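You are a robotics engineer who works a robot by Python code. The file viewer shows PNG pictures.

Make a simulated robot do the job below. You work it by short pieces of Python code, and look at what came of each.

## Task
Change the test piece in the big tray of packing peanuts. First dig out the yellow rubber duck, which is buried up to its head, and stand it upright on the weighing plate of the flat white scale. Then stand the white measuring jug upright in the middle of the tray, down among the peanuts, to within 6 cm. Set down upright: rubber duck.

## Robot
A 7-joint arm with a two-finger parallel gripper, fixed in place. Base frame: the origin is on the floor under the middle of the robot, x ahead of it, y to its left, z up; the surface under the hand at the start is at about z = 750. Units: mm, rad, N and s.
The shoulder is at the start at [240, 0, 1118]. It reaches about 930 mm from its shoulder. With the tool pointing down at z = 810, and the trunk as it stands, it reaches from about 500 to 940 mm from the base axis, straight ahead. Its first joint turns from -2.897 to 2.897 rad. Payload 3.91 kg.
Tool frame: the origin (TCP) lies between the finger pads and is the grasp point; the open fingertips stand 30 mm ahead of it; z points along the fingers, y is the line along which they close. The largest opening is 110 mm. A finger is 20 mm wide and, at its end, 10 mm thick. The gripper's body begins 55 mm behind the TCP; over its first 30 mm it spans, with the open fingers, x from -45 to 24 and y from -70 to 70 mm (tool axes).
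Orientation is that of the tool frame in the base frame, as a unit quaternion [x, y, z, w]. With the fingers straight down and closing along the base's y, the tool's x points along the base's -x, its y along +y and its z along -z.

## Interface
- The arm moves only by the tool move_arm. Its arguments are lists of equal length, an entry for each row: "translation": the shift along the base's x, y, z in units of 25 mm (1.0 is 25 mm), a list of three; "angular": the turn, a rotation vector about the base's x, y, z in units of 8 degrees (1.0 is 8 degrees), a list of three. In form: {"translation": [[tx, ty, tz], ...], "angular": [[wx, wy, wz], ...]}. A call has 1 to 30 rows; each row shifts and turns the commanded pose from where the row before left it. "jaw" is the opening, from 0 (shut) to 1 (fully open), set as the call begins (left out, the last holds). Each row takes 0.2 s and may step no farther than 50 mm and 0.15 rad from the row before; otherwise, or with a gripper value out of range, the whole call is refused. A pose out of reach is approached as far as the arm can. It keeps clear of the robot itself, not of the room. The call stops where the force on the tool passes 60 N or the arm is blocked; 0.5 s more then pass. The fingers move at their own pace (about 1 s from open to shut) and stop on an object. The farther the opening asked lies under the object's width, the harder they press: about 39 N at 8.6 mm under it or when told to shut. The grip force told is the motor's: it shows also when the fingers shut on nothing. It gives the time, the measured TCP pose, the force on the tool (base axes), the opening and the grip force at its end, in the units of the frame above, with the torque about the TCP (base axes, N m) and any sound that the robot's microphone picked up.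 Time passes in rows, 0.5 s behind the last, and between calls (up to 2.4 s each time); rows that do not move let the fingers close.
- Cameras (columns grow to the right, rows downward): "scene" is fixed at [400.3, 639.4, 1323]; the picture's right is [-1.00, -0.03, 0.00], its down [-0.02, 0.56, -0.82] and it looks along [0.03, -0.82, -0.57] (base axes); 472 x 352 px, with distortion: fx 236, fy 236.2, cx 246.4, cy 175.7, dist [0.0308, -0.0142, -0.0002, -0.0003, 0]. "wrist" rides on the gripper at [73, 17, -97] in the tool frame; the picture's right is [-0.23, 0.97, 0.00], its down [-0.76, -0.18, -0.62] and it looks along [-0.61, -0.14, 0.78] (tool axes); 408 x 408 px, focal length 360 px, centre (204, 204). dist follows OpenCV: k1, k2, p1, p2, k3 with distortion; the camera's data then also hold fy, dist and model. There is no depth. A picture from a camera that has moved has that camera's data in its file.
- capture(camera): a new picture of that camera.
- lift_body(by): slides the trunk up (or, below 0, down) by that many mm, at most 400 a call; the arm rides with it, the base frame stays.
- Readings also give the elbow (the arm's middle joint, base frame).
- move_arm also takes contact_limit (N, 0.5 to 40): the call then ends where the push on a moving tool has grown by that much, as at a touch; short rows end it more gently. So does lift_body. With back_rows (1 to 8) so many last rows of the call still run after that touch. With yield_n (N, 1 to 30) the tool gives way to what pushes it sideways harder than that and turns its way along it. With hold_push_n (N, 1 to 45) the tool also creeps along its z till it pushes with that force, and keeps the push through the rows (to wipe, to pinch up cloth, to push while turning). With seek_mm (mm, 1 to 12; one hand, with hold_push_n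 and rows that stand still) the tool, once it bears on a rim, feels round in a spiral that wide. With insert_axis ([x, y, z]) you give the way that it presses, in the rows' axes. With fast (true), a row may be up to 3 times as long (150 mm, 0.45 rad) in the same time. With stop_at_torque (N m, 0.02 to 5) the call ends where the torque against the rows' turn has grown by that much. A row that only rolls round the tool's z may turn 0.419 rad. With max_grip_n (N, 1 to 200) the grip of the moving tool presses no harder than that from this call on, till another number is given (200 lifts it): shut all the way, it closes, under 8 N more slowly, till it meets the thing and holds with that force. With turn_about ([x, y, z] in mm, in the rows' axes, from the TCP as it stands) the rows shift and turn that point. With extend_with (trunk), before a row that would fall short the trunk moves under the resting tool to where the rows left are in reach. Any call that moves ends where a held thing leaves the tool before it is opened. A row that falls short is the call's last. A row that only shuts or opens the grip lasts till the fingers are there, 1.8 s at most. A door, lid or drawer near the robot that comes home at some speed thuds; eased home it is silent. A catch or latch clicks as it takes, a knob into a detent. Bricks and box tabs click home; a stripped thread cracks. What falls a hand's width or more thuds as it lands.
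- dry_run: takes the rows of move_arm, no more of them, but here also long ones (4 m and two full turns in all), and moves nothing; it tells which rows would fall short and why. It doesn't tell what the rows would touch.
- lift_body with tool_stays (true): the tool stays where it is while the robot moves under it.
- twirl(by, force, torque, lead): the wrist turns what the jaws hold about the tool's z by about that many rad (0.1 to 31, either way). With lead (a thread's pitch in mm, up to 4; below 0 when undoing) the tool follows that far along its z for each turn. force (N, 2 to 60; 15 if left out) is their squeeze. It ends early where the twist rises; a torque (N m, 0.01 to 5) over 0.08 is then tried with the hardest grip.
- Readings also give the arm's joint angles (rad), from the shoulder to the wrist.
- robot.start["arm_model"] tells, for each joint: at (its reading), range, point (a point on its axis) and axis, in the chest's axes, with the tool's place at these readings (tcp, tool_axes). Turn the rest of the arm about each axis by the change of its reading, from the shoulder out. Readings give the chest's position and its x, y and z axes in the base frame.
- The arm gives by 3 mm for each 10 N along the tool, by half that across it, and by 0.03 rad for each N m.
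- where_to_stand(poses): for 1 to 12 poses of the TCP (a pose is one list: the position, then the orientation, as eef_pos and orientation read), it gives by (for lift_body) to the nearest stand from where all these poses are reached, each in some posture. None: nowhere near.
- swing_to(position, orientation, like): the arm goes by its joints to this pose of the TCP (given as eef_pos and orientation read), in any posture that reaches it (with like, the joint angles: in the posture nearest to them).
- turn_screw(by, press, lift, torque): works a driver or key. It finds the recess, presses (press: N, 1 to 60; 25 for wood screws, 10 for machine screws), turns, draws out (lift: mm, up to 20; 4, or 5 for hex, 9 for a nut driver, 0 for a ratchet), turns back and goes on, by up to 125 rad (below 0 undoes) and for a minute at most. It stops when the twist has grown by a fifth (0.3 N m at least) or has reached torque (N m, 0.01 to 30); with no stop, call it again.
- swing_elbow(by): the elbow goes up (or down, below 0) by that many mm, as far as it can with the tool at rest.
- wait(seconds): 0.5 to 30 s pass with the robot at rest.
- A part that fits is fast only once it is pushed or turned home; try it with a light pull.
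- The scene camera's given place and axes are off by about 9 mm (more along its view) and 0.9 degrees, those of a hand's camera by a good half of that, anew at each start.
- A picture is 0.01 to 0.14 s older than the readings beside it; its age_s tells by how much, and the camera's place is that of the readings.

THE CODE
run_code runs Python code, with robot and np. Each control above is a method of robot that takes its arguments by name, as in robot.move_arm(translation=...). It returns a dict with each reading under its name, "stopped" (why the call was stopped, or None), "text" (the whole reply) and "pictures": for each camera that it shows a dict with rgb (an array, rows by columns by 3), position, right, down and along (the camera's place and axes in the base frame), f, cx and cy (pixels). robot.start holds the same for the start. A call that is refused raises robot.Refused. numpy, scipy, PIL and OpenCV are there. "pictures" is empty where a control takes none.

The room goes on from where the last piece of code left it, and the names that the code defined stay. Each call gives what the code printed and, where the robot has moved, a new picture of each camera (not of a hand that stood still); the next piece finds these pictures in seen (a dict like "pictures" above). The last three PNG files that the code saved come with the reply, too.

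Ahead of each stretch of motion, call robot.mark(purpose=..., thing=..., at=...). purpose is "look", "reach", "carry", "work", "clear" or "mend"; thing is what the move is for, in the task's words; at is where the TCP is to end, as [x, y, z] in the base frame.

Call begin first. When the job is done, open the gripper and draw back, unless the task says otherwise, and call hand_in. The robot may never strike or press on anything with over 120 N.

Request:
begin()

```text
The code runs in /workdir/runs/start0.
time: 0.0
eef_pos: [340.3, -438.7, 1053.6]
orientation: [0.0, 1.0, -0.001, 0.0]
wrist_force: [0.7, 0.0, -0.4]
moment: [0.0, 0.03, -0.01]
opening: 109.9
finger_force: 0.0
joint angles: [0.349, 1.815, 1.37, 1.916, 1.272, 1.67, 0.836]
elbow: [554.5, -151.0, 1210.2]
trunk travel left (down, up): [-633.0, 49.0]
chest position: [139.6, 0.1, 1118.5]
chest axes: [[1.0, 0.0002, 0.0], [-0.0002, 1.0, 0.0], [0.0, 0.0, 1.0]]
at 0 s; pictures: scene, wrist
```

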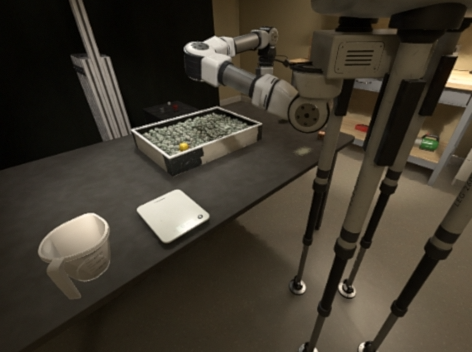

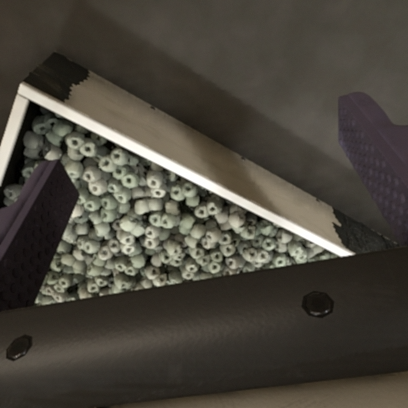

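```python
from PIL import Image
import cv2
S=robot.start
print({k:v for k,v in S.items() if k not in ('pictures',)})
for n,p in S['pictures'].items():
    print(n,{k:v for k,v in p.items() if k!='rgb'})
def save(img,name,box=None,s=3):
    if box: img=img[box[1]:box[3],box[0]:box[2]]
    im=cv2.resize(np.asarray(img),None,fx=s,fy=s,interpolation=cv2.INTER_CUBIC)
    Image.fromarray(im).save(name)
sc=S['pictures']['scene']
save(sc['rgb'],'a.png',None,3)
save(sc['rgb'],'b.png',(120,90,280,190),8)
save(sc['rgb'],'c.png',(20,170,230,320),6)
```

```text
{'stopped': None, 'text': 'time: 0.0\neef_pos: [340.3, -438.7, 1053.6]\norientation: [0.0, 1.0, -0.001, 0.0]\nwrist_force: [0.7, 0.0, -0.4]\nmoment: [0.0, 0.03, -0.01]\nopening: 109.9\nfinger_force: 0.0\njoint angles: [0.349, 1.815, 1.37, 1.916, 1.272, 1.67, 0.836]\nelbow: [554.5, -151.0, 1210.2]\ntrunk travel left (down, up): [-633.0, 49.0]\nchest position: [139.6, 0.1, 1118.5]\nchest axes: [[1.0, 0.0002, 0.0], [-0.0002, 1.0, 0.0], [0.0, 0.0, 1.0]]', 'time': 0.0, 'eef_pos': [340.3, -438.7, 1053.6], 'orientation': [0.0, 1.0, -0.001, 0.0], 'wrist_force': [0.7, 0.0, -0.4], 'moment': [0.0, 0.03, -0.01], 'opening': 109.9, 'finger_force': 0.0, 'joint angles': [0.349, 1.815, 1.37, 1.916, 1.272, 1.67, 0.836], 'elbow': [554.5, -151.0, 1210.2], 'trunk travel left (down, up)': [-633.0, 49.0], 'chest position': [139.6, 0.1, 1118.5], 'chest axes': [[1.0, 0.0002, 0.0], [-0.0002, 1.0, 0.0], [0.0, 0.0, 1.0]], 'arm_model': {'at': [0.34924, 1.81497, 1.36956, 1.91707, 1.27165, 1.67098, 0.83549], 'range': [[-2.86234, 2.86234], [-1.15192, 2.16421], [-2.56563, 2.56563], [0.03491, 2.56563], [-2.86234, 2.86234], [-2.00713, 2.00713], [-3.00197, 3.00197]], 'point': [[100.0, 0.0, 100.0], [100.0, 0.0, 0.0], [198.5, -35.9, 26.1], [414.8, -151.4, 93.9],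 [363.6, -258.3, 115.8], [200.2, -438.9, 140.4], [200.1, -438.9, 70.4]], 'axis': [[0.0, 0.0, -1.0], [-0.3422, -0.9396, 0.0], [0.9118, -0.3321, 0.2417], [0.1541, -0.2689, -0.9508], [-0.6676, -0.7377, 0.1004], [0.7415, -0.671, 0.0], [-0.0003, -0.0004, -1.0]], 'slides': [False, False, False, False, False, False, False], 'tcp': [200.1, -438.9, -64.6], 'tool_axes': [[-1.0, 0.0002, 0.0003], [0.0002, 1.0, -0.0004], [-0.0003, -0.0004, -1.0]]}}
scene {'position': array([ 400.3,  639.4, 1323. ]), 'right': array([-0.9995, -0.0306,  0.    ]), 'down': array([-0.0173,  0.5648, -0.825 ]), 'along': array([ 0.0253, -0.8246, -0.5651]), 'f': 236.0, 'cx': 246.4, 'cy': 175.7, 'fy': 236.2, 'dist': array([ 0.0308, -0.0142, -0.0002, -0.0003,  0.    ]), 'model': 'radial', 'age_s': 0.034}
wrist {'position': array([ 268. , -423.6, 1150.8]), 'right': array([0.2266, 0.974 , 0.0015]), 'down': array([ 0.7621, -0.1782,  0.6225]), 'along': array([ 0.6065, -0.1399, -0.7827]), 'f': 360.1, 'cx': 204.0, 'cy': 204.0, 'age_s': 0.048}
at 0 s; pictures: a.png, b.png, c.png
```

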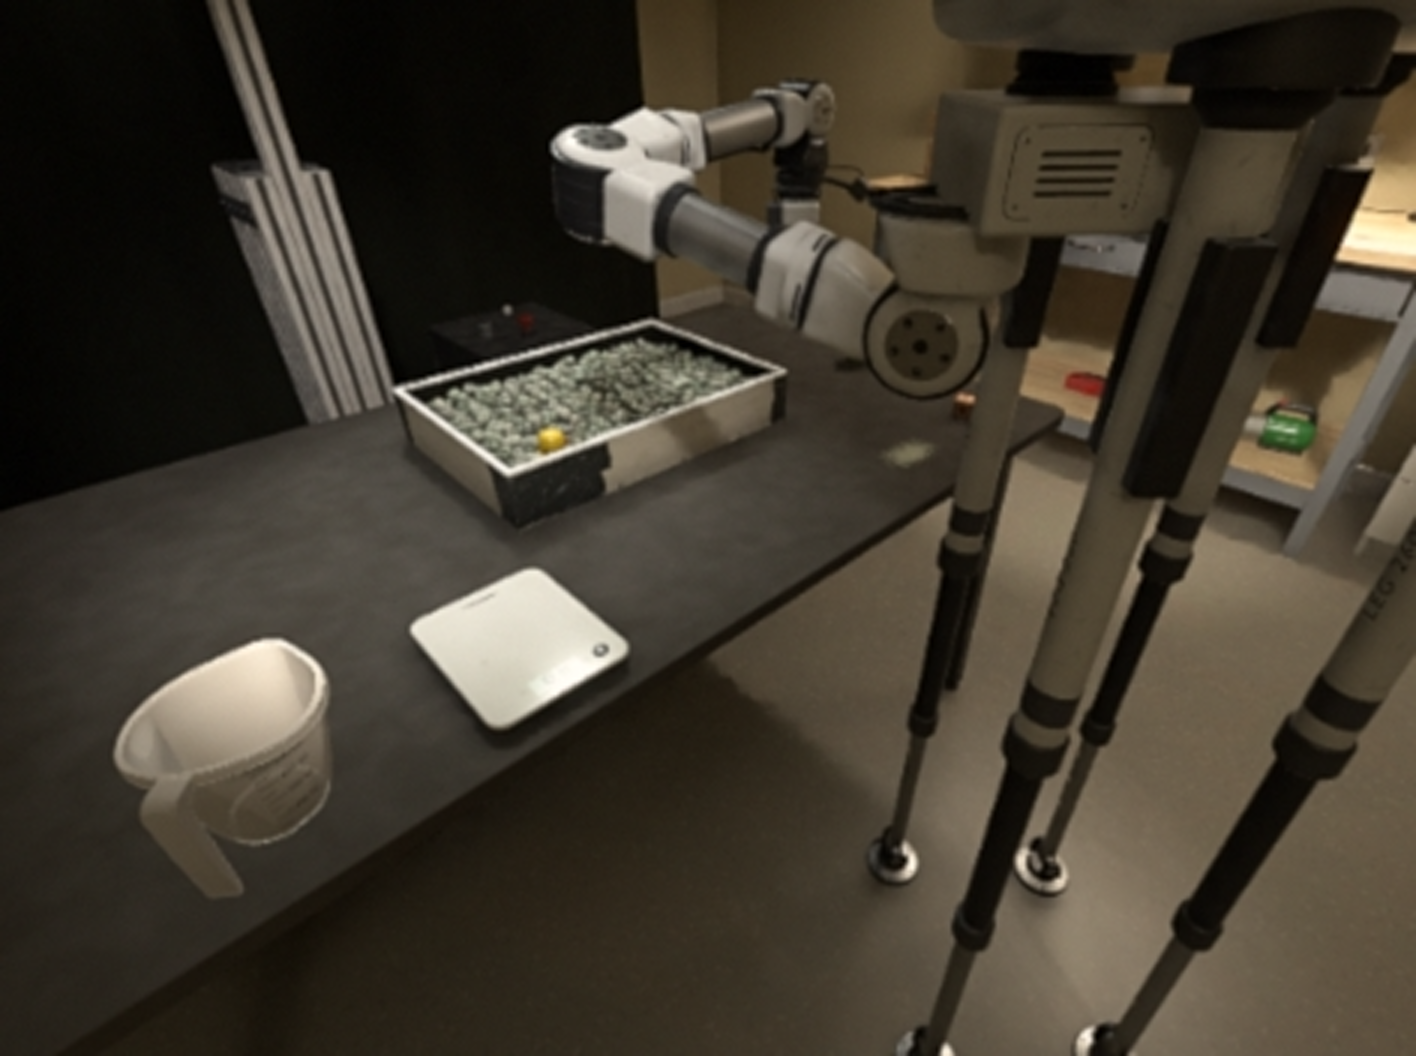

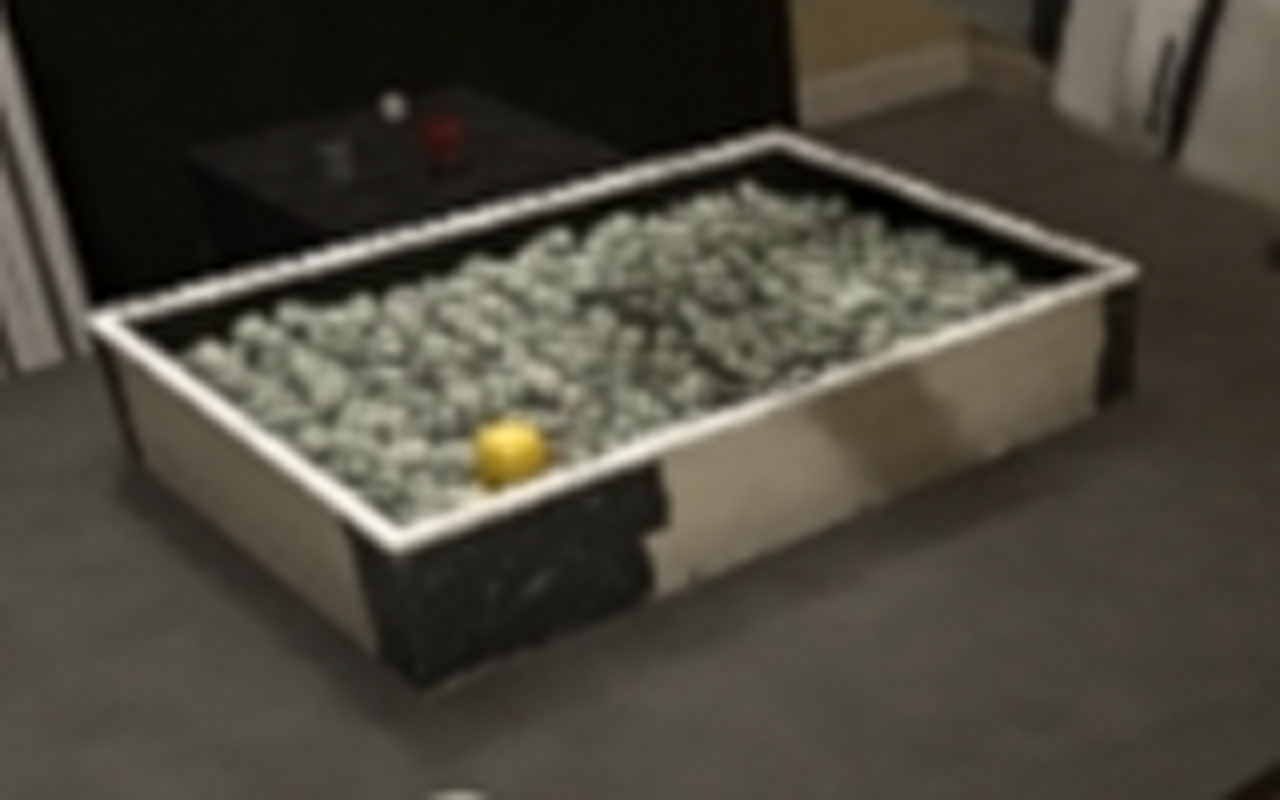

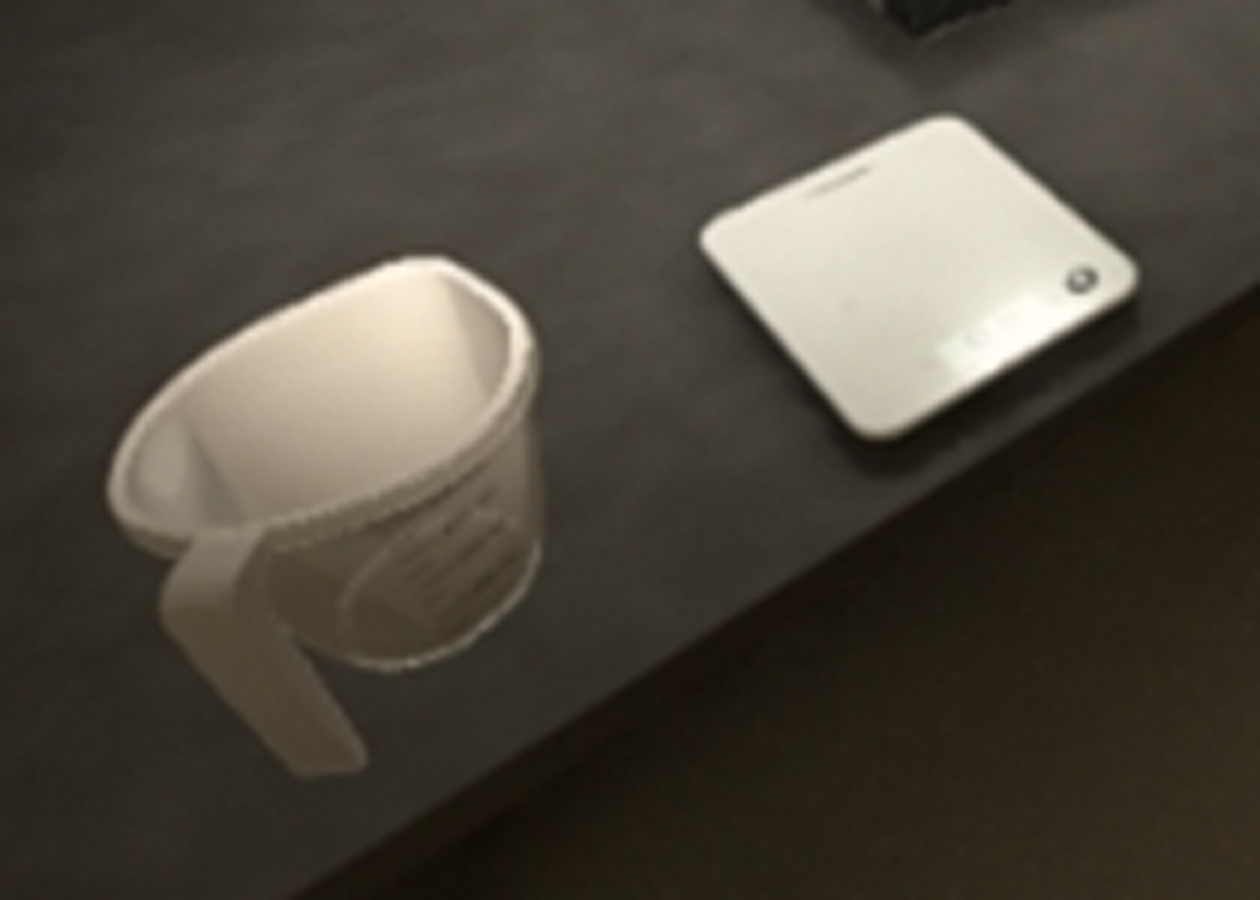

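```python
from scipy.spatial.transform import Rotation as Rot
def ray(p,u,v):
    fx=p['f']; fy=p.get('fy',fx)
    if 'dist' in p:
        K=np.array([[fx,0,p['cx']],[0,fy,p['cy']],[0,0,1.]])
        x,y=cv2.undistortPoints(np.array([[[u,v]]],float),K,np.array(p['dist'],float))[0,0]
    else:
        x=(u-p['cx'])/fx; y=(v-p['cy'])/fy
    d=np.array(p['along'])+x*np.array(p['right'])+y*np.array(p['down'])
    return np.array(p['position'],float),d/np.linalg.norm(d)
def onz(p,u,v,z):
    o,d=ray(p,u,v); return o+d*(z-o[2])/d[2]
def proj(p,X):
    X=np.atleast_2d(np.array(X,float))-np.array(p['position'])
    c=np.stack([X@np.array(p['right']),X@np.array(p['down']),X@np.array(p['along'])],1)
    x=c[:,0]/c[:,2]; y=c[:,1]/c[:,2]
    if 'dist' in p:
        k1,k2,p1,p2,k3=p['dist']; r2=x*x+y*y; g=1+k1*r2+k2*r2**2+k3*r2**3
        x,y=x*g+2*p1*x*y+p2*(r2+2*x*x), y*g+p1*(r2+2*y*y)+2*p2*x*y
    return np.stack([p['f']*x+p['cx'],p.get('fy',p['f'])*y+p['cy']],1)
def tri(obs):
    A=np.zeros((3,3));b=np.zeros(3);rs=[]
    for p,u,v in obs:
        o,d=ray(p,u,v);M=np.eye(3)-np.outer(d,d);A+=M;b+=M@o;rs.append((o,M))
    X=np.linalg.solve(A,b)
    return X,[round(float(np.linalg.norm(M@(X-o))),1) for o,M in rs]
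def avg(cam,n=6):
    ims=[]
    for i in range(n):
        r=robot.capture(camera=cam); p=r['pictures'][cam]; ims.append(p['rgb'].astype(float))
    p=dict(p); p['rgb']=np.clip(np.mean(ims,0),0,255).astype(np.uint8); return p
np.set_printoptions(precision=1,suppress=True)
sc0=avg('scene'); w0=avg('wrist',3)
def B(x,y): return (120+(x+.5)/8-.5,90+(y+.5)/8-.5)
def C(x,y): return (20+(x+.5)/6-.5,170+(y+.5)/6-.5)
print('tray bottom',onz(sc0,*B(420,690),750),onz(sc0,*B(1133,400),750),onz(sc0,*B(135,465),750))
for z in (820,830,840,850):
    print(z,[onz(sc0,*B(*q),z) for q in [(397,552),(1140,268),(778,128),(88,320)]])
print('tri',tri([(sc0,*B(1140,268)),(w0,20,84)]))
for z in (800,820,840): print('duck',onz(sc0,*B(511,452),z))
for z in (760,770): print('scale',[onz(sc0,*C(*q),z) for q in [(690,235),(950,105),(1150,278),(872,448)]])
print('jug base',[onz(sc0,*C(*q),750) for q in [(300,640),(390,668),(470,640),(540,550)]])
for z in (850,880): print('jug rim',[onz(sc0,*C(*q),z) for q in [(110,490),(250,330),(420,260),(530,350),(440,470),(240,530)]])
save(w0['rgb'],'a.png',None,3)
g=lambda im,gm=0.6:(255*(im/255.)**gm).astype(np.uint8)
save(g(sc0['rgb']),'b.png',(25,200,125,310),10)
save(sc0['rgb'],'c.png',(168,133,203,163),28)
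```

```text
tray bottom [ 743.9 -186.1  750. ] [ 355.1 -552.1  750. ] [1000.2 -434.5  750. ]
820 [array([ 751. , -211.9,  820. ]), array([ 351.4, -616. ,  820. ]), array([ 643.7, -909. ,  820. ]), array([1040. , -501.5,  820. ])]
830 [array([ 744. , -194.9,  830. ]), array([ 352.4, -591. ,  830. ]), array([ 638.9, -878.2,  830. ]), array([1027.3, -478.8,  830. ])]
840 [array([ 737., -178.,  840.]), array([ 353.3, -566. ,  840. ]), array([ 634. , -847.5,  840. ]), array([1014.6, -456.1,  840. ])]
850 [array([ 730.1, -161.1,  850. ]), array([ 354.3, -541.1,  850. ]), array([ 629.2, -816.7,  850. ]), array([1001.9, -433.4,  850. ])]
tri (array([ 349.4, -618.3,  818.3]), [2.0, 2.0])
duck [ 732.5 -365.1  800. ]
duck [ 719.8 -326.7  820. ]
duck [ 707.1 -288.3  840. ]
scale [array([808.7,  33.4, 760. ]), array([692.3, -94.7, 760. ]), array([536.8,  61.5, 760. ]), array([655., 183., 760.])]
scale [array([801.5,  44.2, 770. ]), array([687.1, -81.7, 770. ]), array([534.3,  71.8, 770. ]), array([650.5, 191.1, 770. ])]
jug base [array([875.4, 284.1, 750. ]), array([828.5, 296.1, 750. ]), array([801.6, 282.4, 750. ]), array([794.4, 236.8, 750. ])]
jug rim [array([909.7, 283.8, 850. ]), array([912.7, 197.3, 850. ]), array([863.4, 150.9, 850. ]), array([782.2, 206.1, 850. ]), array([784.9, 271. , 850. ]), array([845.6, 300.9, 850. ])]
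jug rim [array([877.4, 306.3, 880. ]), array([880.2, 225.3, 880. ]), array([834. , 181.9, 880. ]), array([758. , 233.6, 880. ]), array([760.5, 294.4, 880. ]), array([817.4, 322.3, 880. ])]
at 0 s; pictures: a.png, b.png, c.png
```

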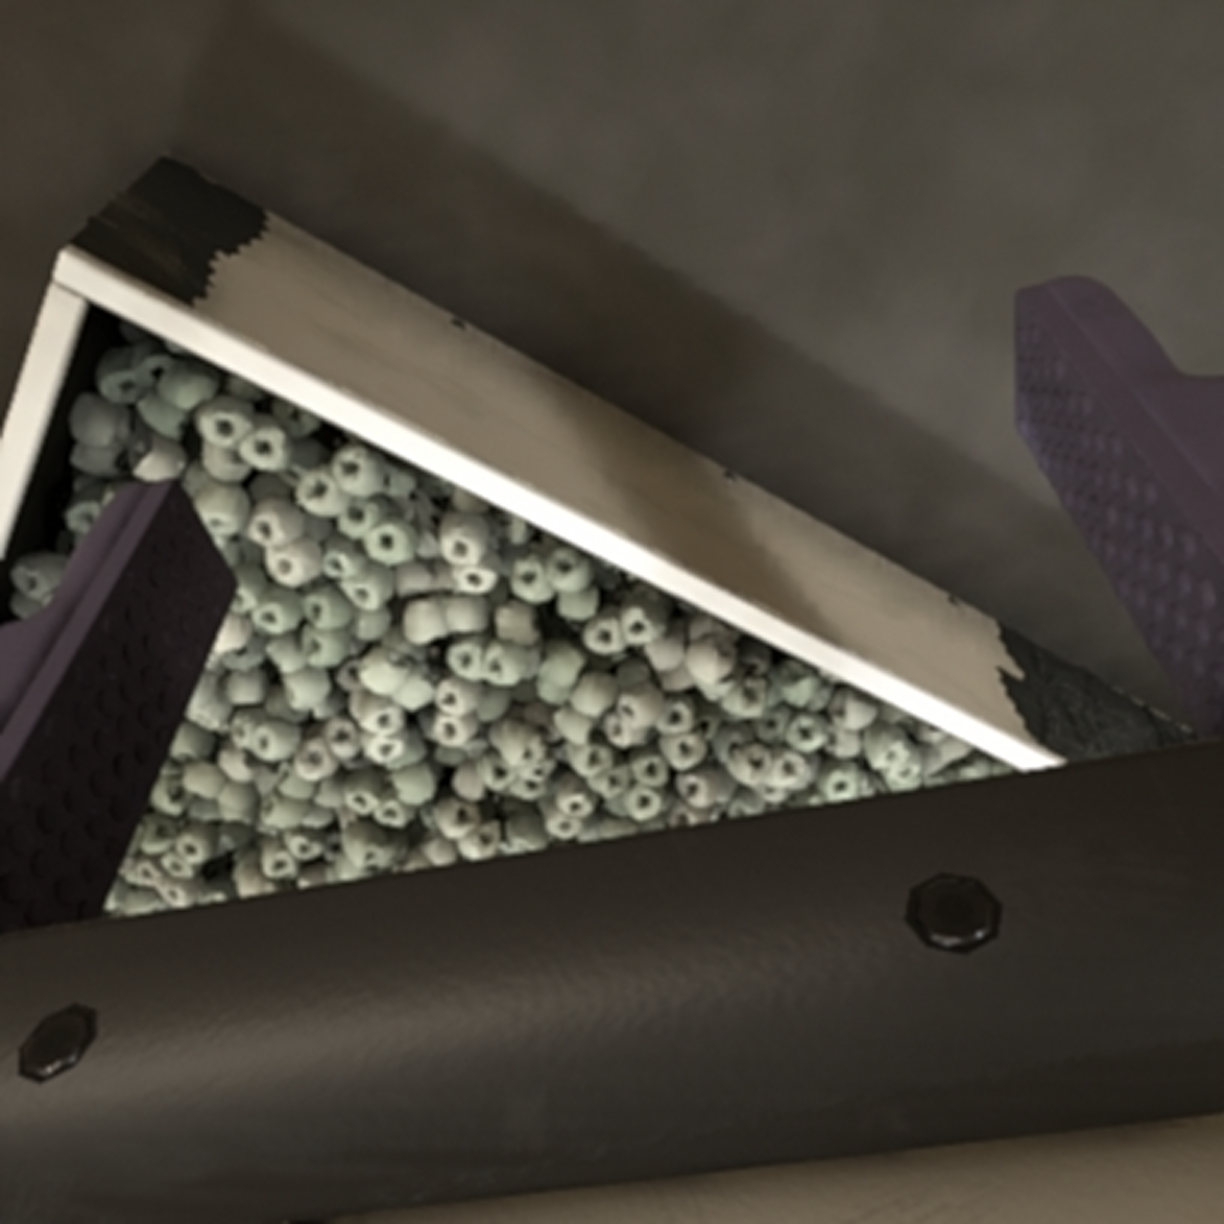

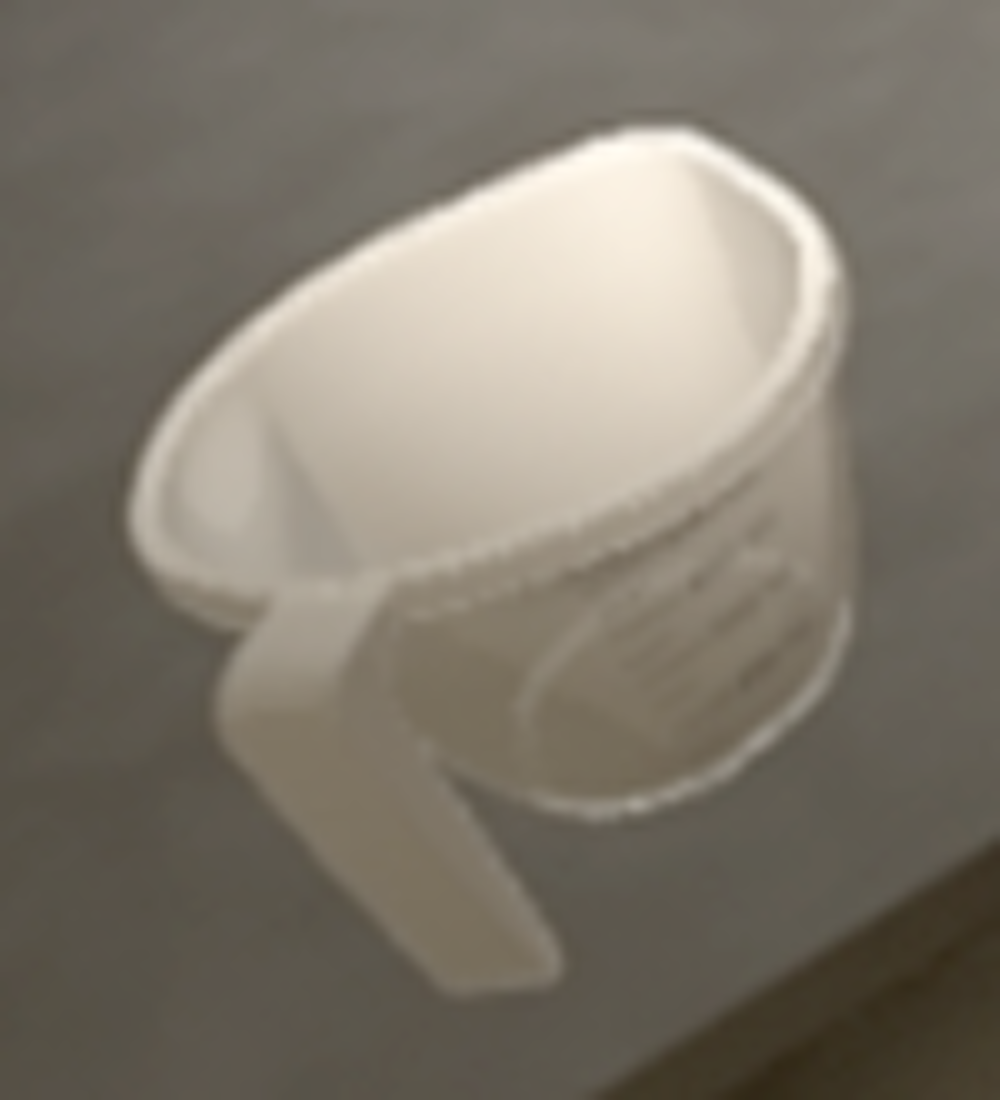

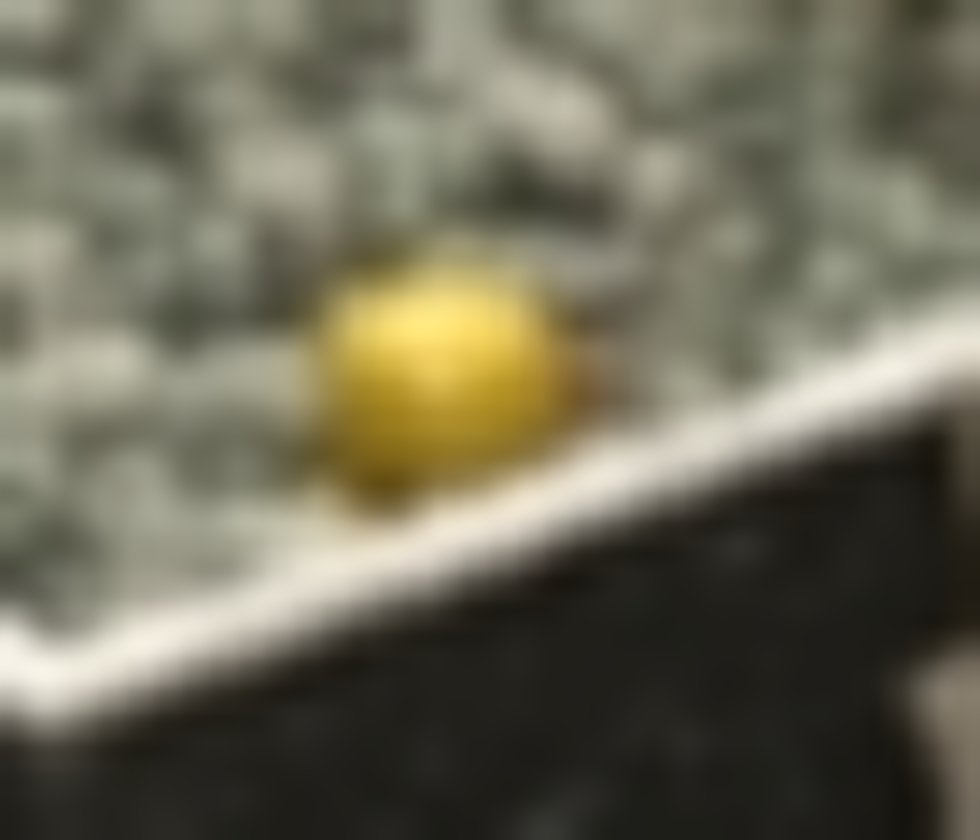

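```python
def W(x,y,s=3,x0=0,y0=0): return (x0+(x+.5)/s-.5,y0+(y+.5)/s-.5)
for z in (740,750,760): print(z,onz(w0,*W(165,155),z),onz(w0,*W(1003,622),z),onz(w0,*W(1190,730),z))
for z in (820,830,840,850): print(z,onz(w0,*W(62,248),z),onz(w0,*W(1064,762),z),onz(w0,*W(0,440),z),onz(w0,*W(1030,742),z))
print(onz(sc0,*B(655,595),750), onz(sc0,*B(662,462),845))
print('table edge',[onz(sc0,*W(*q),750) for q in [(60,1056),(700,650),(1060,412)]])
```

```text
740 [ 342.3 -607.3  740. ] [ 635.3 -312.4  740. ] [ 733.8 -216.   740. ]
750 [ 340.5 -602.8  750. ] [ 626.3 -315.1  750. ] [ 722.4 -221.1  750. ]
760 [ 338.7 -598.3  760. ] [ 617.4 -317.9  760. ] [ 711.1 -226.1  760. ]
820 [ 345.7 -615.5  820. ] [ 651.1 -308.5  820. ] [ 401.3 -672.3  820. ] [ 634.9 -323.2  820. ]
830 [ 343.4 -609.7  830. ] [ 639.5 -312.   830. ] [ 397.3 -664.8  830. ] [ 623.8 -326.2  830. ]
840 [ 341.  -603.9  840. ] [ 627.9 -315.5  840. ] [ 393.2 -657.3  840. ] [ 612.7 -329.3  840. ]
850 [ 338.7 -598.1  850. ] [ 616.3 -319.   850. ] [ 389.2 -649.8  850. ] [ 601.6 -332.3  850. ]
[ 636.8 -286.5  750. ] [ 619.5 -269.9  845. ]
table edge [array([869.2, 452.9, 750. ]), array([464.3,  51.1, 750. ]), array([-159.3, -598. ,  750. ])]
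at 0 s; pictures: none, as the robot has not moved
```

```python
R0=Rot.from_quat([0,1,0,0])
def ori(yaw): return Rot.from_euler('z',yaw,degrees=True)*R0
cur={'p':np.array(S['eef_pos']),'R':Rot.from_quat(S['orientation'])}
def upd(r):
    cur['p']=np.array(r['eef_pos']);cur['R']=Rot.from_quat(r['orientation']);cur['r']=r
def rows(wps,step=35,astep=0.11,n=None,ease=True):
    # wps: list of (pos,Rot); a smooth path through them
    P=[cur['p']]+[np.array(w[0],float) for w in wps]; Q=[cur['R']]+[w[1] for w in wps]
    L=[max(np.linalg.norm(P[i+1]-P[i])/step,(Q[i+1]*Q[i].inv()).magnitude()/astep,1e-6) for i in range(len(wps))]
    cs=np.concatenate([[0],np.cumsum(L)])
    if n is None: n=int(np.ceil(cs[-1]))+(2 if ease and cs[-1]>1.5 else 0)
    n=max(n,1)
    v=np.ones(n)
    if ease and n>=4: v[0]=v[-1]=0.35; v[1]=v[-2]=0.75
    s=np.cumsum(v)/v.sum()*cs[-1]
    T=[];A=[];pp=P[0];pq=Q[0]
    for x in s:
        i=min(np.searchsorted(cs,x-1e-9)-1,len(wps)-1); i=max(i,0); f=(x-cs[i])/L[i]
        p=P[i]+f*(P[i+1]-P[i]); q=Rot.from_rotvec(f*(Q[i+1]*Q[i].inv()).as_rotvec())*Q[i]
        T.append(((p-pp)/25).tolist());A.append((np.degrees((q*pq.inv()).as_rotvec())/8).tolist());pp=p;pq=q
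    return dict(translation=T,angular=A)
def go(wps,step=35,astep=0.11,n=None,ease=True,**kw):
    r=robot.move_arm(**rows(wps,step,astep,n,ease),**kw);upd(r);print(r['text']);return r
def pose(p,R): return list(map(float,p))+R.as_quat().tolist()
print(robot.dry_run(**rows([((630,-390,980),ori(45))]))['text'])
for nm,p,y in [('duck',(710,-340,830),45),('scale',(670,40,830),45),('scale',(670,40,830),0),('jug',(830,240,860),0),('jug',(830,240,860),-45),('jug',(830,240,860),80),('mid',(680,-548,865),0),('mid',(680,-548,865),-45),('mid',(680,-548,865),45)]:
    print(nm,y,robot.where_to_stand(poses=[pose(p,ori(y))])['text'])
```

```text
every row is in reach
duck 45 by: 0.0
scale 45 by: 0.0
scale 0 by: 0.0
jug 0 by: 0.0
jug -45 by: 0.0
jug 80 by: 0.0
mid 0 by: None
mid -45 by: None
mid 45 by: None
at 0 s; pictures: scene, wrist
```

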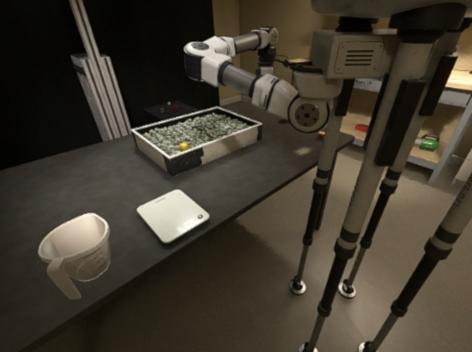

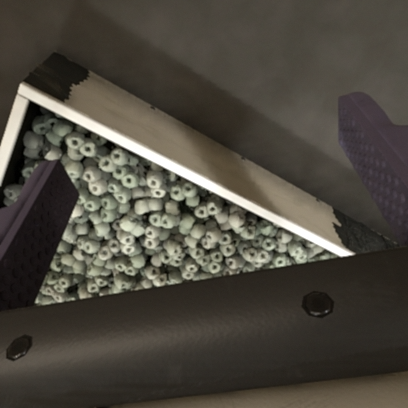

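```python
robot.mark(purpose="reach",thing="yellow rubber duck",at=[645,-385,960])
r=go([((645,-385,960),ori(45))])
w1=avg('wrist',4)
save(w1['rgb'],'a.png',None,3)
```

```text
time: 2.9
eef_pos: [642.4, -384.0, 960.6]
orientation: [-0.381, 0.924, 0.001, 0.001]
wrist_force: [0.2, 0.1, 1.1]
moment: [0.01, -0.01, 0.0]
opening: 109.9
finger_force: 0.1
joint angles: [-0.024, 1.688, 1.573, 1.567, 1.454, 1.573, 0.817]
elbow: [597.3, -28.8, 1161.2]
joints allow a turn about the tool's z of: [2.094, -4.014]
trunk travel left (down, up): [-633.0, 49.0]
chest position: [139.6, 0.2, 1118.5]
chest axes: [[1.0, 0.0, 0.0], [0.0, 1.0, -0.0001], [0.0, 0.0001, 1.0]]
at 3 s; pictures: scene, wrist, a.png
```

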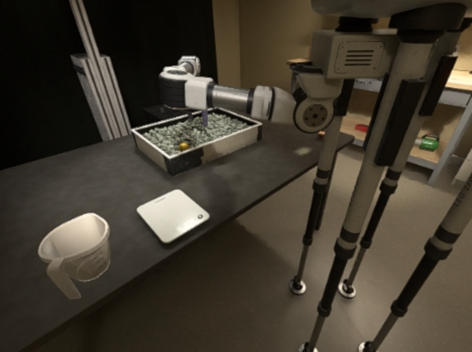

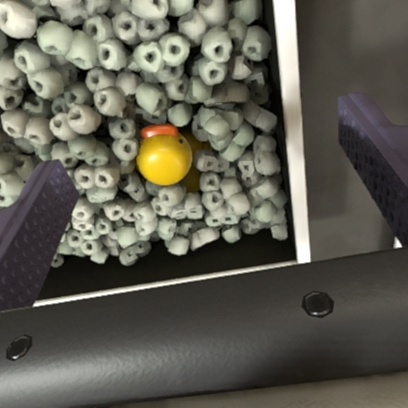

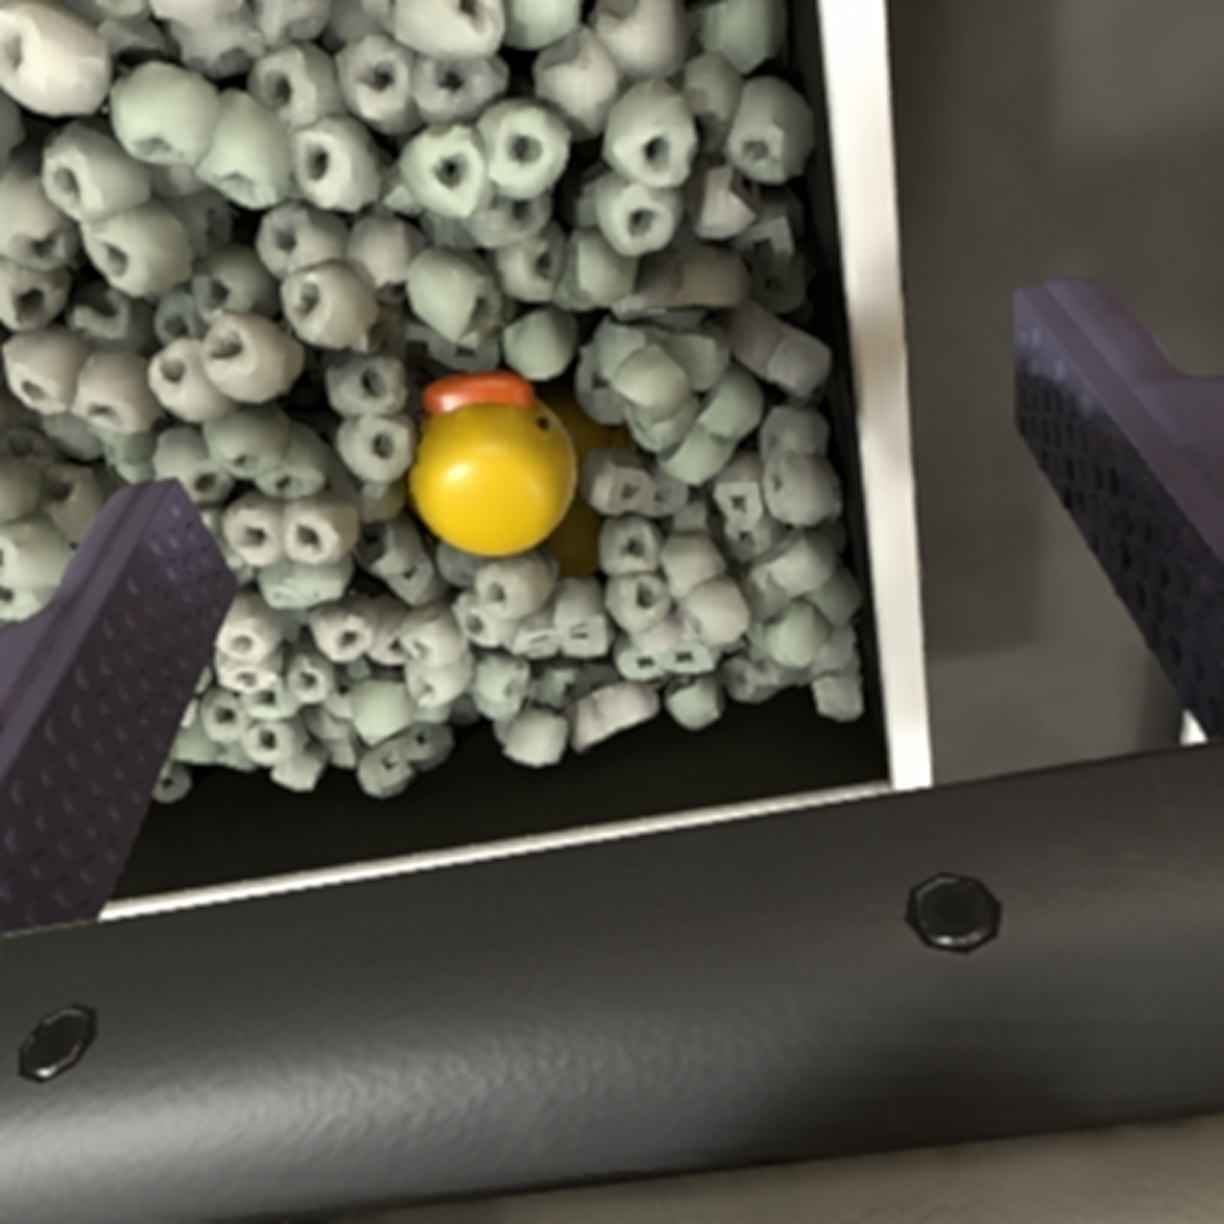

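```python
print({k:v for k,v in w1.items() if k!='rgb'})
for z in (830,840,850): print(z,'inner corner',onz(w1,*W(890,783),z),'outer edge',onz(w1,*W(885,0),z),onz(w1,*W(932,783),z),'inner edge',onz(w1,*W(818,0),z),'end',onz(w1,*W(105,906),z))
hc=W(494,474); 
print(tri([(w1,*hc),(sc0,*B(511,452))]))
for z in (800,810,820,830):
    X=onz(w1,*hc,z); d=(X-w1['position'])@w1['along']
    print(z,X,'diam',164/3*d/360, 'beak',onz(w1,*W(425,405),z-3),onz(w1,*W(533,392),z-3),onz(w1,*W(478,375),z-3))
save(g(w1['rgb']),'a.png',(110,100,230,220),9)
sc1=avg('scene')
save(g(sc1['rgb'],.8),'b.png',(120,90,280,190),8)
print((proj(sc1,[cur['p']+cur['R'].apply([0,s*60,30]) for s in (1,-1)])-[120,90]+.5)*8)
```

```text
{'position': array([ 580.2, -425.3, 1056.7]), 'right': array([-0.5,  0.9,  0. ]), 'down': array([0.7, 0.4, 0.6]), 'along': array([ 0.5,  0.3, -0.8]), 'f': 360.1, 'cx': 204.0, 'cy': 204.0, 'age_s': 0.026}
830 inner corner [ 747.2 -221.4  830. ] outer edge [ 584.6 -362.8  830. ] [ 740.4 -210.4  830. ] inner edge [ 591.1 -373.3  830. ] end [ 935.5 -410.4  830. ]
840 inner corner [ 739.8 -230.4  840. ] outer edge [ 584.4 -365.5  840. ] [ 733.4 -219.9  840. ] inner edge [ 590.7 -375.6  840. ] end [ 919.9 -411.1  840. ]
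850 inner corner [ 732.5 -239.4  850. ] outer edge [ 584.2 -368.3  850. ] [ 726.3 -229.4  850. ] inner edge [ 590.2 -377.9  850. ] end [ 904.2 -411.7  850. ]
(array([ 733.2, -369.8,  797.1]), [0.9, 0.9])
800 [ 730.4 -370.5  800. ] diam 45.27945967922275 beak [ 722.8 -395.6  797. ] [ 704.4 -372.9  797. ] [ 707.7 -387.5  797. ]
810 [ 724.6 -372.7  810. ] diam 43.515553965189916 beak [ 717.3 -396.7  807. ] [ 699.6 -374.9  807. ] [ 702.8 -389.   807. ]
820 [ 718.7 -374.8  820. ] diam 41.751648251157086 beak [ 711.9 -397.8  817. ] [ 694.8 -376.9  817. ] [ 697.8 -390.4  817. ]
830 [ 712.9 -376.9  830. ] diam 39.987742537124255 beak [ 706.4 -399.   827. ] [ 690.1 -378.9  827. ] [ 692.9 -391.9  827. ]
[[704.9 262. ]
 [584.7 204.9]]
at 3 s; pictures: a.png, b.png
```

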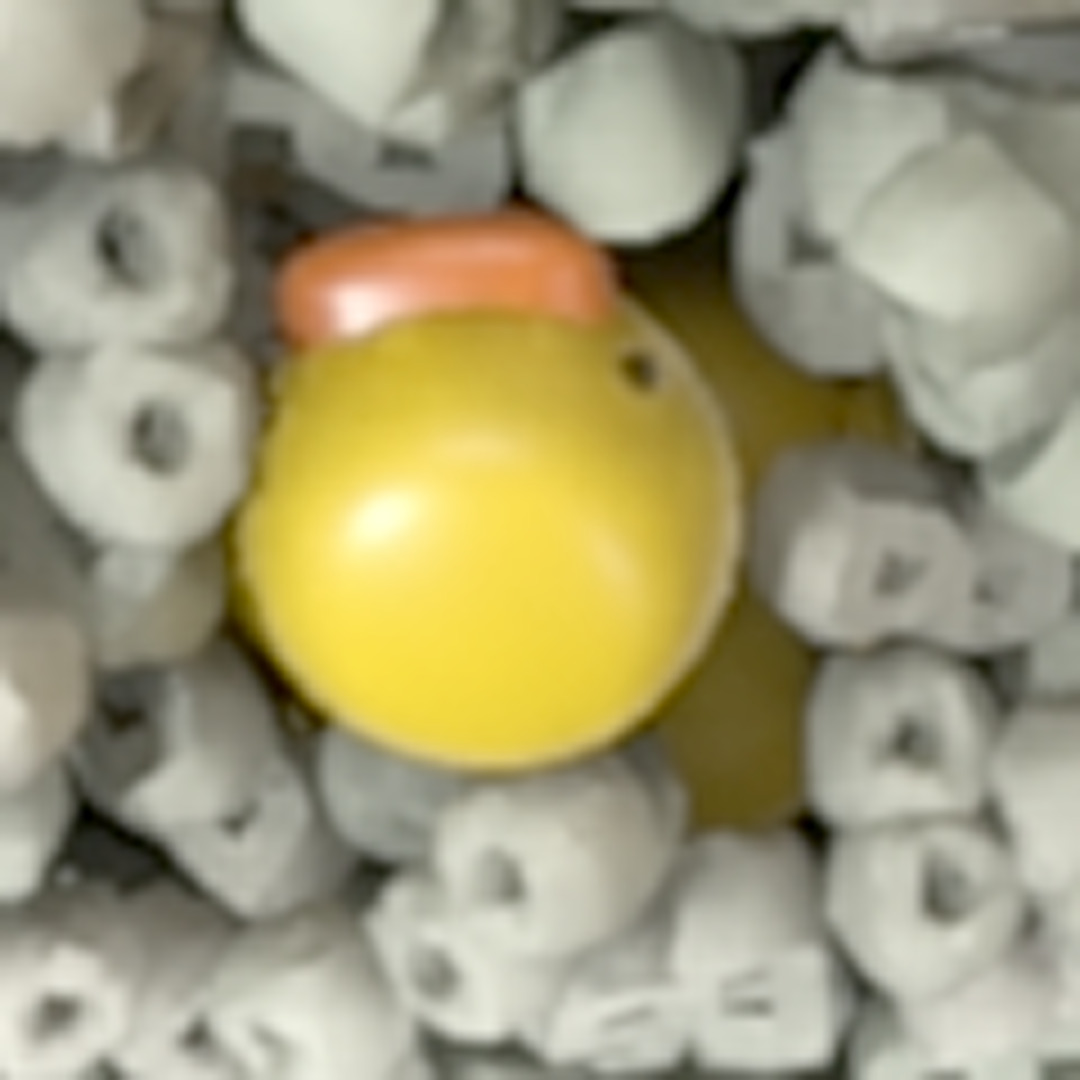

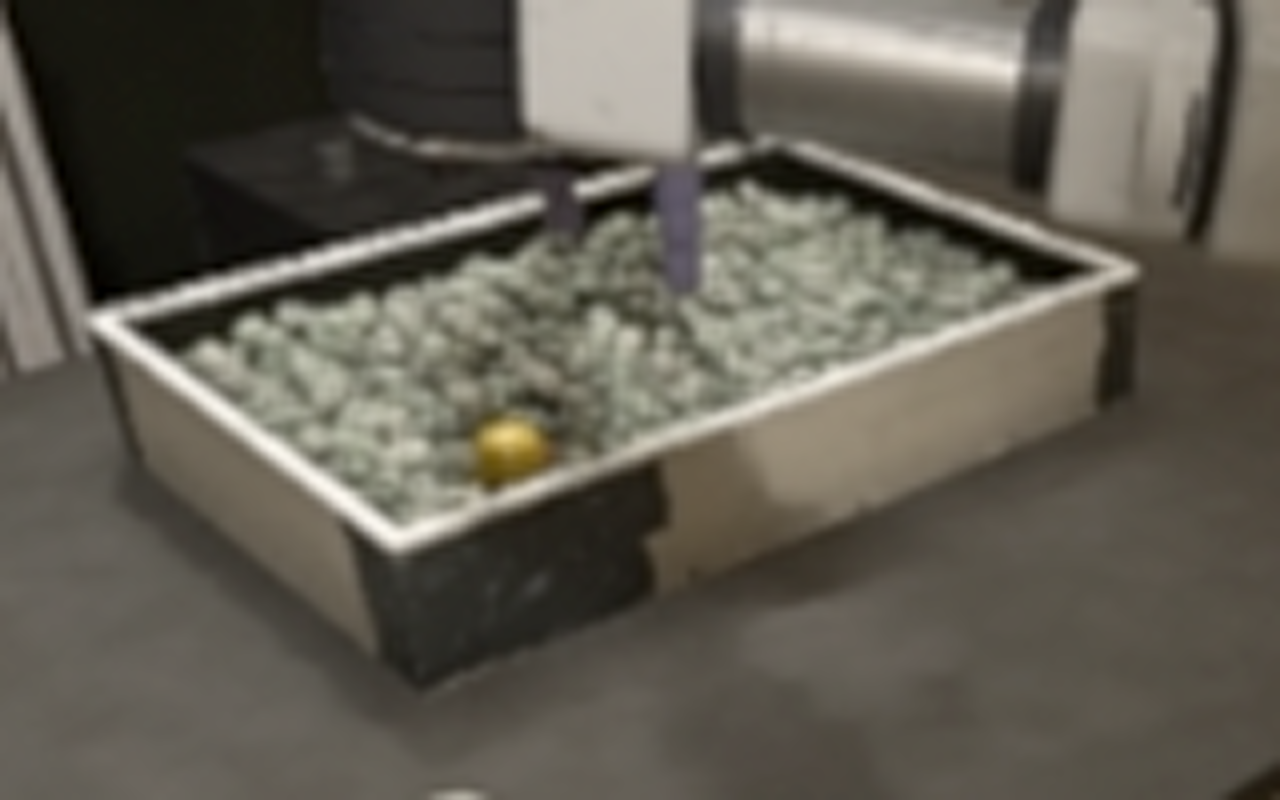

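```python
from scipy.optimize import least_squares
np.set_printoptions(precision=2,suppress=True)
def adj(p,x):
    q=dict(p);R=Rot.from_rotvec(x[:3])
    for k in('right','down','along'): q[k]=R.apply(p[k])
    q['position']=np.array(p['position'])+x[3:6];return q
tips1=[cur['p']+cur['R'].apply([0,s*60,30]) for s in (1,-1)]
def tray(t):
    cx,cy,a,L,Wd,zt,zb=t
    u=np.array([np.cos(a),np.sin(a),0]);v=np.array([np.sin(a),-np.cos(a),0]);c=np.array([cx,cy,0])
    return lambda i,j,z,ins=0:c+i*(L/2-ins)*u+j*(Wd/2-ins)*v+[0,0,z]
def dl(p,A_,B_,uv):
    a,b=proj(p,[A_,B_]);d=(b-a)/np.linalg.norm(b-a);return d[0]*(uv[1]-a[1])-d[1]*(uv[0]-a[0])
def res(x):
    c=adj(sc0,x[:6]);T=tray(x[6:]);zt,zb=x[-2:]
    e=[x[:3]/0.012,x[3:6]/7,[(zb-750)/3]]
    for X,q in [(tips1[0],(683,294)),(tips1[1],(564,238)),(T(1,-1,zt),(397,552)),(T(-1,-1,zt),(1140,268)),(T(-1,1,zt),(778,130)),(T(1,1,zt),(88,320)),(T(1,-1,zb),(420,690)),(T(-1,-1,zb),(1133,400))]:
        e.append((proj(c,X)[0]-B(*q))/0.5)
    e.append((proj(w0,T(-1,-1,zt))[0]-W(62,248))/3);e.append((proj(w0,T(-1,-1,zb))[0]-W(165,155))/3)
    e.append((proj(w1,T(1,-1,zt,12))[0]-W(890,783))/3)
    e.append([dl(w0,T(-1,-1,zt),T(1,-1,zt),W(1064,762))/3,dl(w0,T(-1,-1,zb),T(1,-1,zb),W(1003,622))/3,dl(w1,T(0.3,-1,zt),T(1,-1,zt),W(885,0))/3,dl(w1,T(1,-1,zt,12),T(1,1,zt,12),W(105,906))/3])
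    return np.concatenate(e)
s=least_squares(res,[0,0,0,0,0,0,680,-548,0.78,560,400,842,750],x_scale=[.01]*3+[5]*5+[.01]+[5]*4)
print(s.x,np.degrees(s.x[:3]),np.degrees(s.x[8]),s.fun)
cx_=s.x[:6];tr=s.x[6:];scA=adj(sc0,cx_)
print('duck',tri([(w1,*hc),(scA,*B(511,452))]))
for z in (760,770): print('scale',[onz(scA,*C(*q),z) for q in [(690,235),(950,105),(1150,278),(872,448)]])
print('jug base',[onz(scA,*C(*q),750) for q in [(300,640),(390,668),(470,640),(540,550)]])
for z in (840,860): print('jug rim',[onz(scA,*C(*q),z) for q in [(110,490),(250,330),(420,260),(530,350),(440,470),(240,530)]])
```

```text
[  -0.01   -0.     -0.01   -4.75   -3.63    7.72  682.23 -554.26    0.77
  557.49  408.    841.09  749.6 ] [-0.4  -0.1  -0.41] 44.31989720879438 [-0.59 -0.14 -0.6  -0.68 -0.52  1.1  -0.13  0.35 -0.29  0.15 -0.65 -0.91
 -0.88 -0.42  1.11  0.04  1.13 -0.35 -0.3   1.15  1.07  0.19 -1.31 -0.03
 -0.21 -0.06 -0.11  0.3   0.09 -1.25 -1.27  0.57 -0.47]
duck (array([ 721.1 , -373.93,  815.85]), [0.1, 0.1])
scale [array([809.76,   8.94, 760.  ]), array([ 690.13, -122.22,  760.  ]), array([531.65,  40.37, 760.  ]), array([653.03, 164.19, 760.  ])]
scale [array([802.5 ,  19.93, 770.  ]), array([ 684.97, -108.94,  770.  ]), array([529.26,  50.8 , 770.  ]), array([648.52, 172.45, 770.  ])]
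jug base [array([878.22, 265.92, 750.  ]), array([830.39, 278.6 , 750.  ]), array([802.88, 264.81, 750.  ]), array([795.42, 218.19, 750.  ])]
jug rim [array([925.97, 256.85, 840.  ]), array([929.18, 165.85, 840.  ]), array([877.42, 117.38, 840.  ]), array([792.41, 176.31, 840.  ]), array([795.33, 244.54, 840.  ]), array([858.94, 275.34, 840.  ])]
jug rim [array([904.35, 272.3 , 860.  ]), array([907.43, 185.  , 860.  ]), array([857.78, 138.51, 860.  ]), array([776.24, 195.03, 860.  ]), array([779.03, 260.49, 860.  ]), array([840.05, 290.03, 860.  ])]
at 3 s; pictures: none, as the robot has not moved
```

```python
rr=robot.capture(camera='wrist');print(rr['text'])
robot.mark(purpose="reach",thing="yellow rubber duck",at=[721,-374,835])
r=go([((721,-374,882),ori(39))],step=30,jaw=0.54)
w2=avg('wrist',4)
save(w2['rgb'],'a.png',None,3)
print(w2['position'],r['pictures']['wrist']['position'])
```

```text
taken
time: 4.5
eef_pos: [723.7, -373.8, 881.1]
orientation: [-0.335, 0.942, -0.001, -0.001]
wrist_force: [-0.6, 0.8, 0.2]
moment: [-0.01, 0.01, 0.01]
opening: 59.2
finger_force: 0.1
joint angles: [0.0, 1.576, 1.665, 1.321, 1.541, 1.478, 1.14]
elbow: [600.1, -36.2, 1116.9]
joints allow a turn about the tool's z of: [1.745, -4.189]
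trunk travel left (down, up): [-633.0, 49.0]
chest position: [139.6, 0.2, 1118.5]
chest axes: [[1.0, 0.0, 0.0], [0.0, 1.0, -0.0001], [0.0, 0.0001, 1.0]]
Traceback (most recent call last):
  File "code8", line 7, in <module>
    print(w2['position'],r['pictures']['wrist']['position'])
                         ~~~~~~~~~~~~~^^^^^^^^^
KeyError: 'wrist'
at 5 s; pictures: scene, wrist, a.png
```

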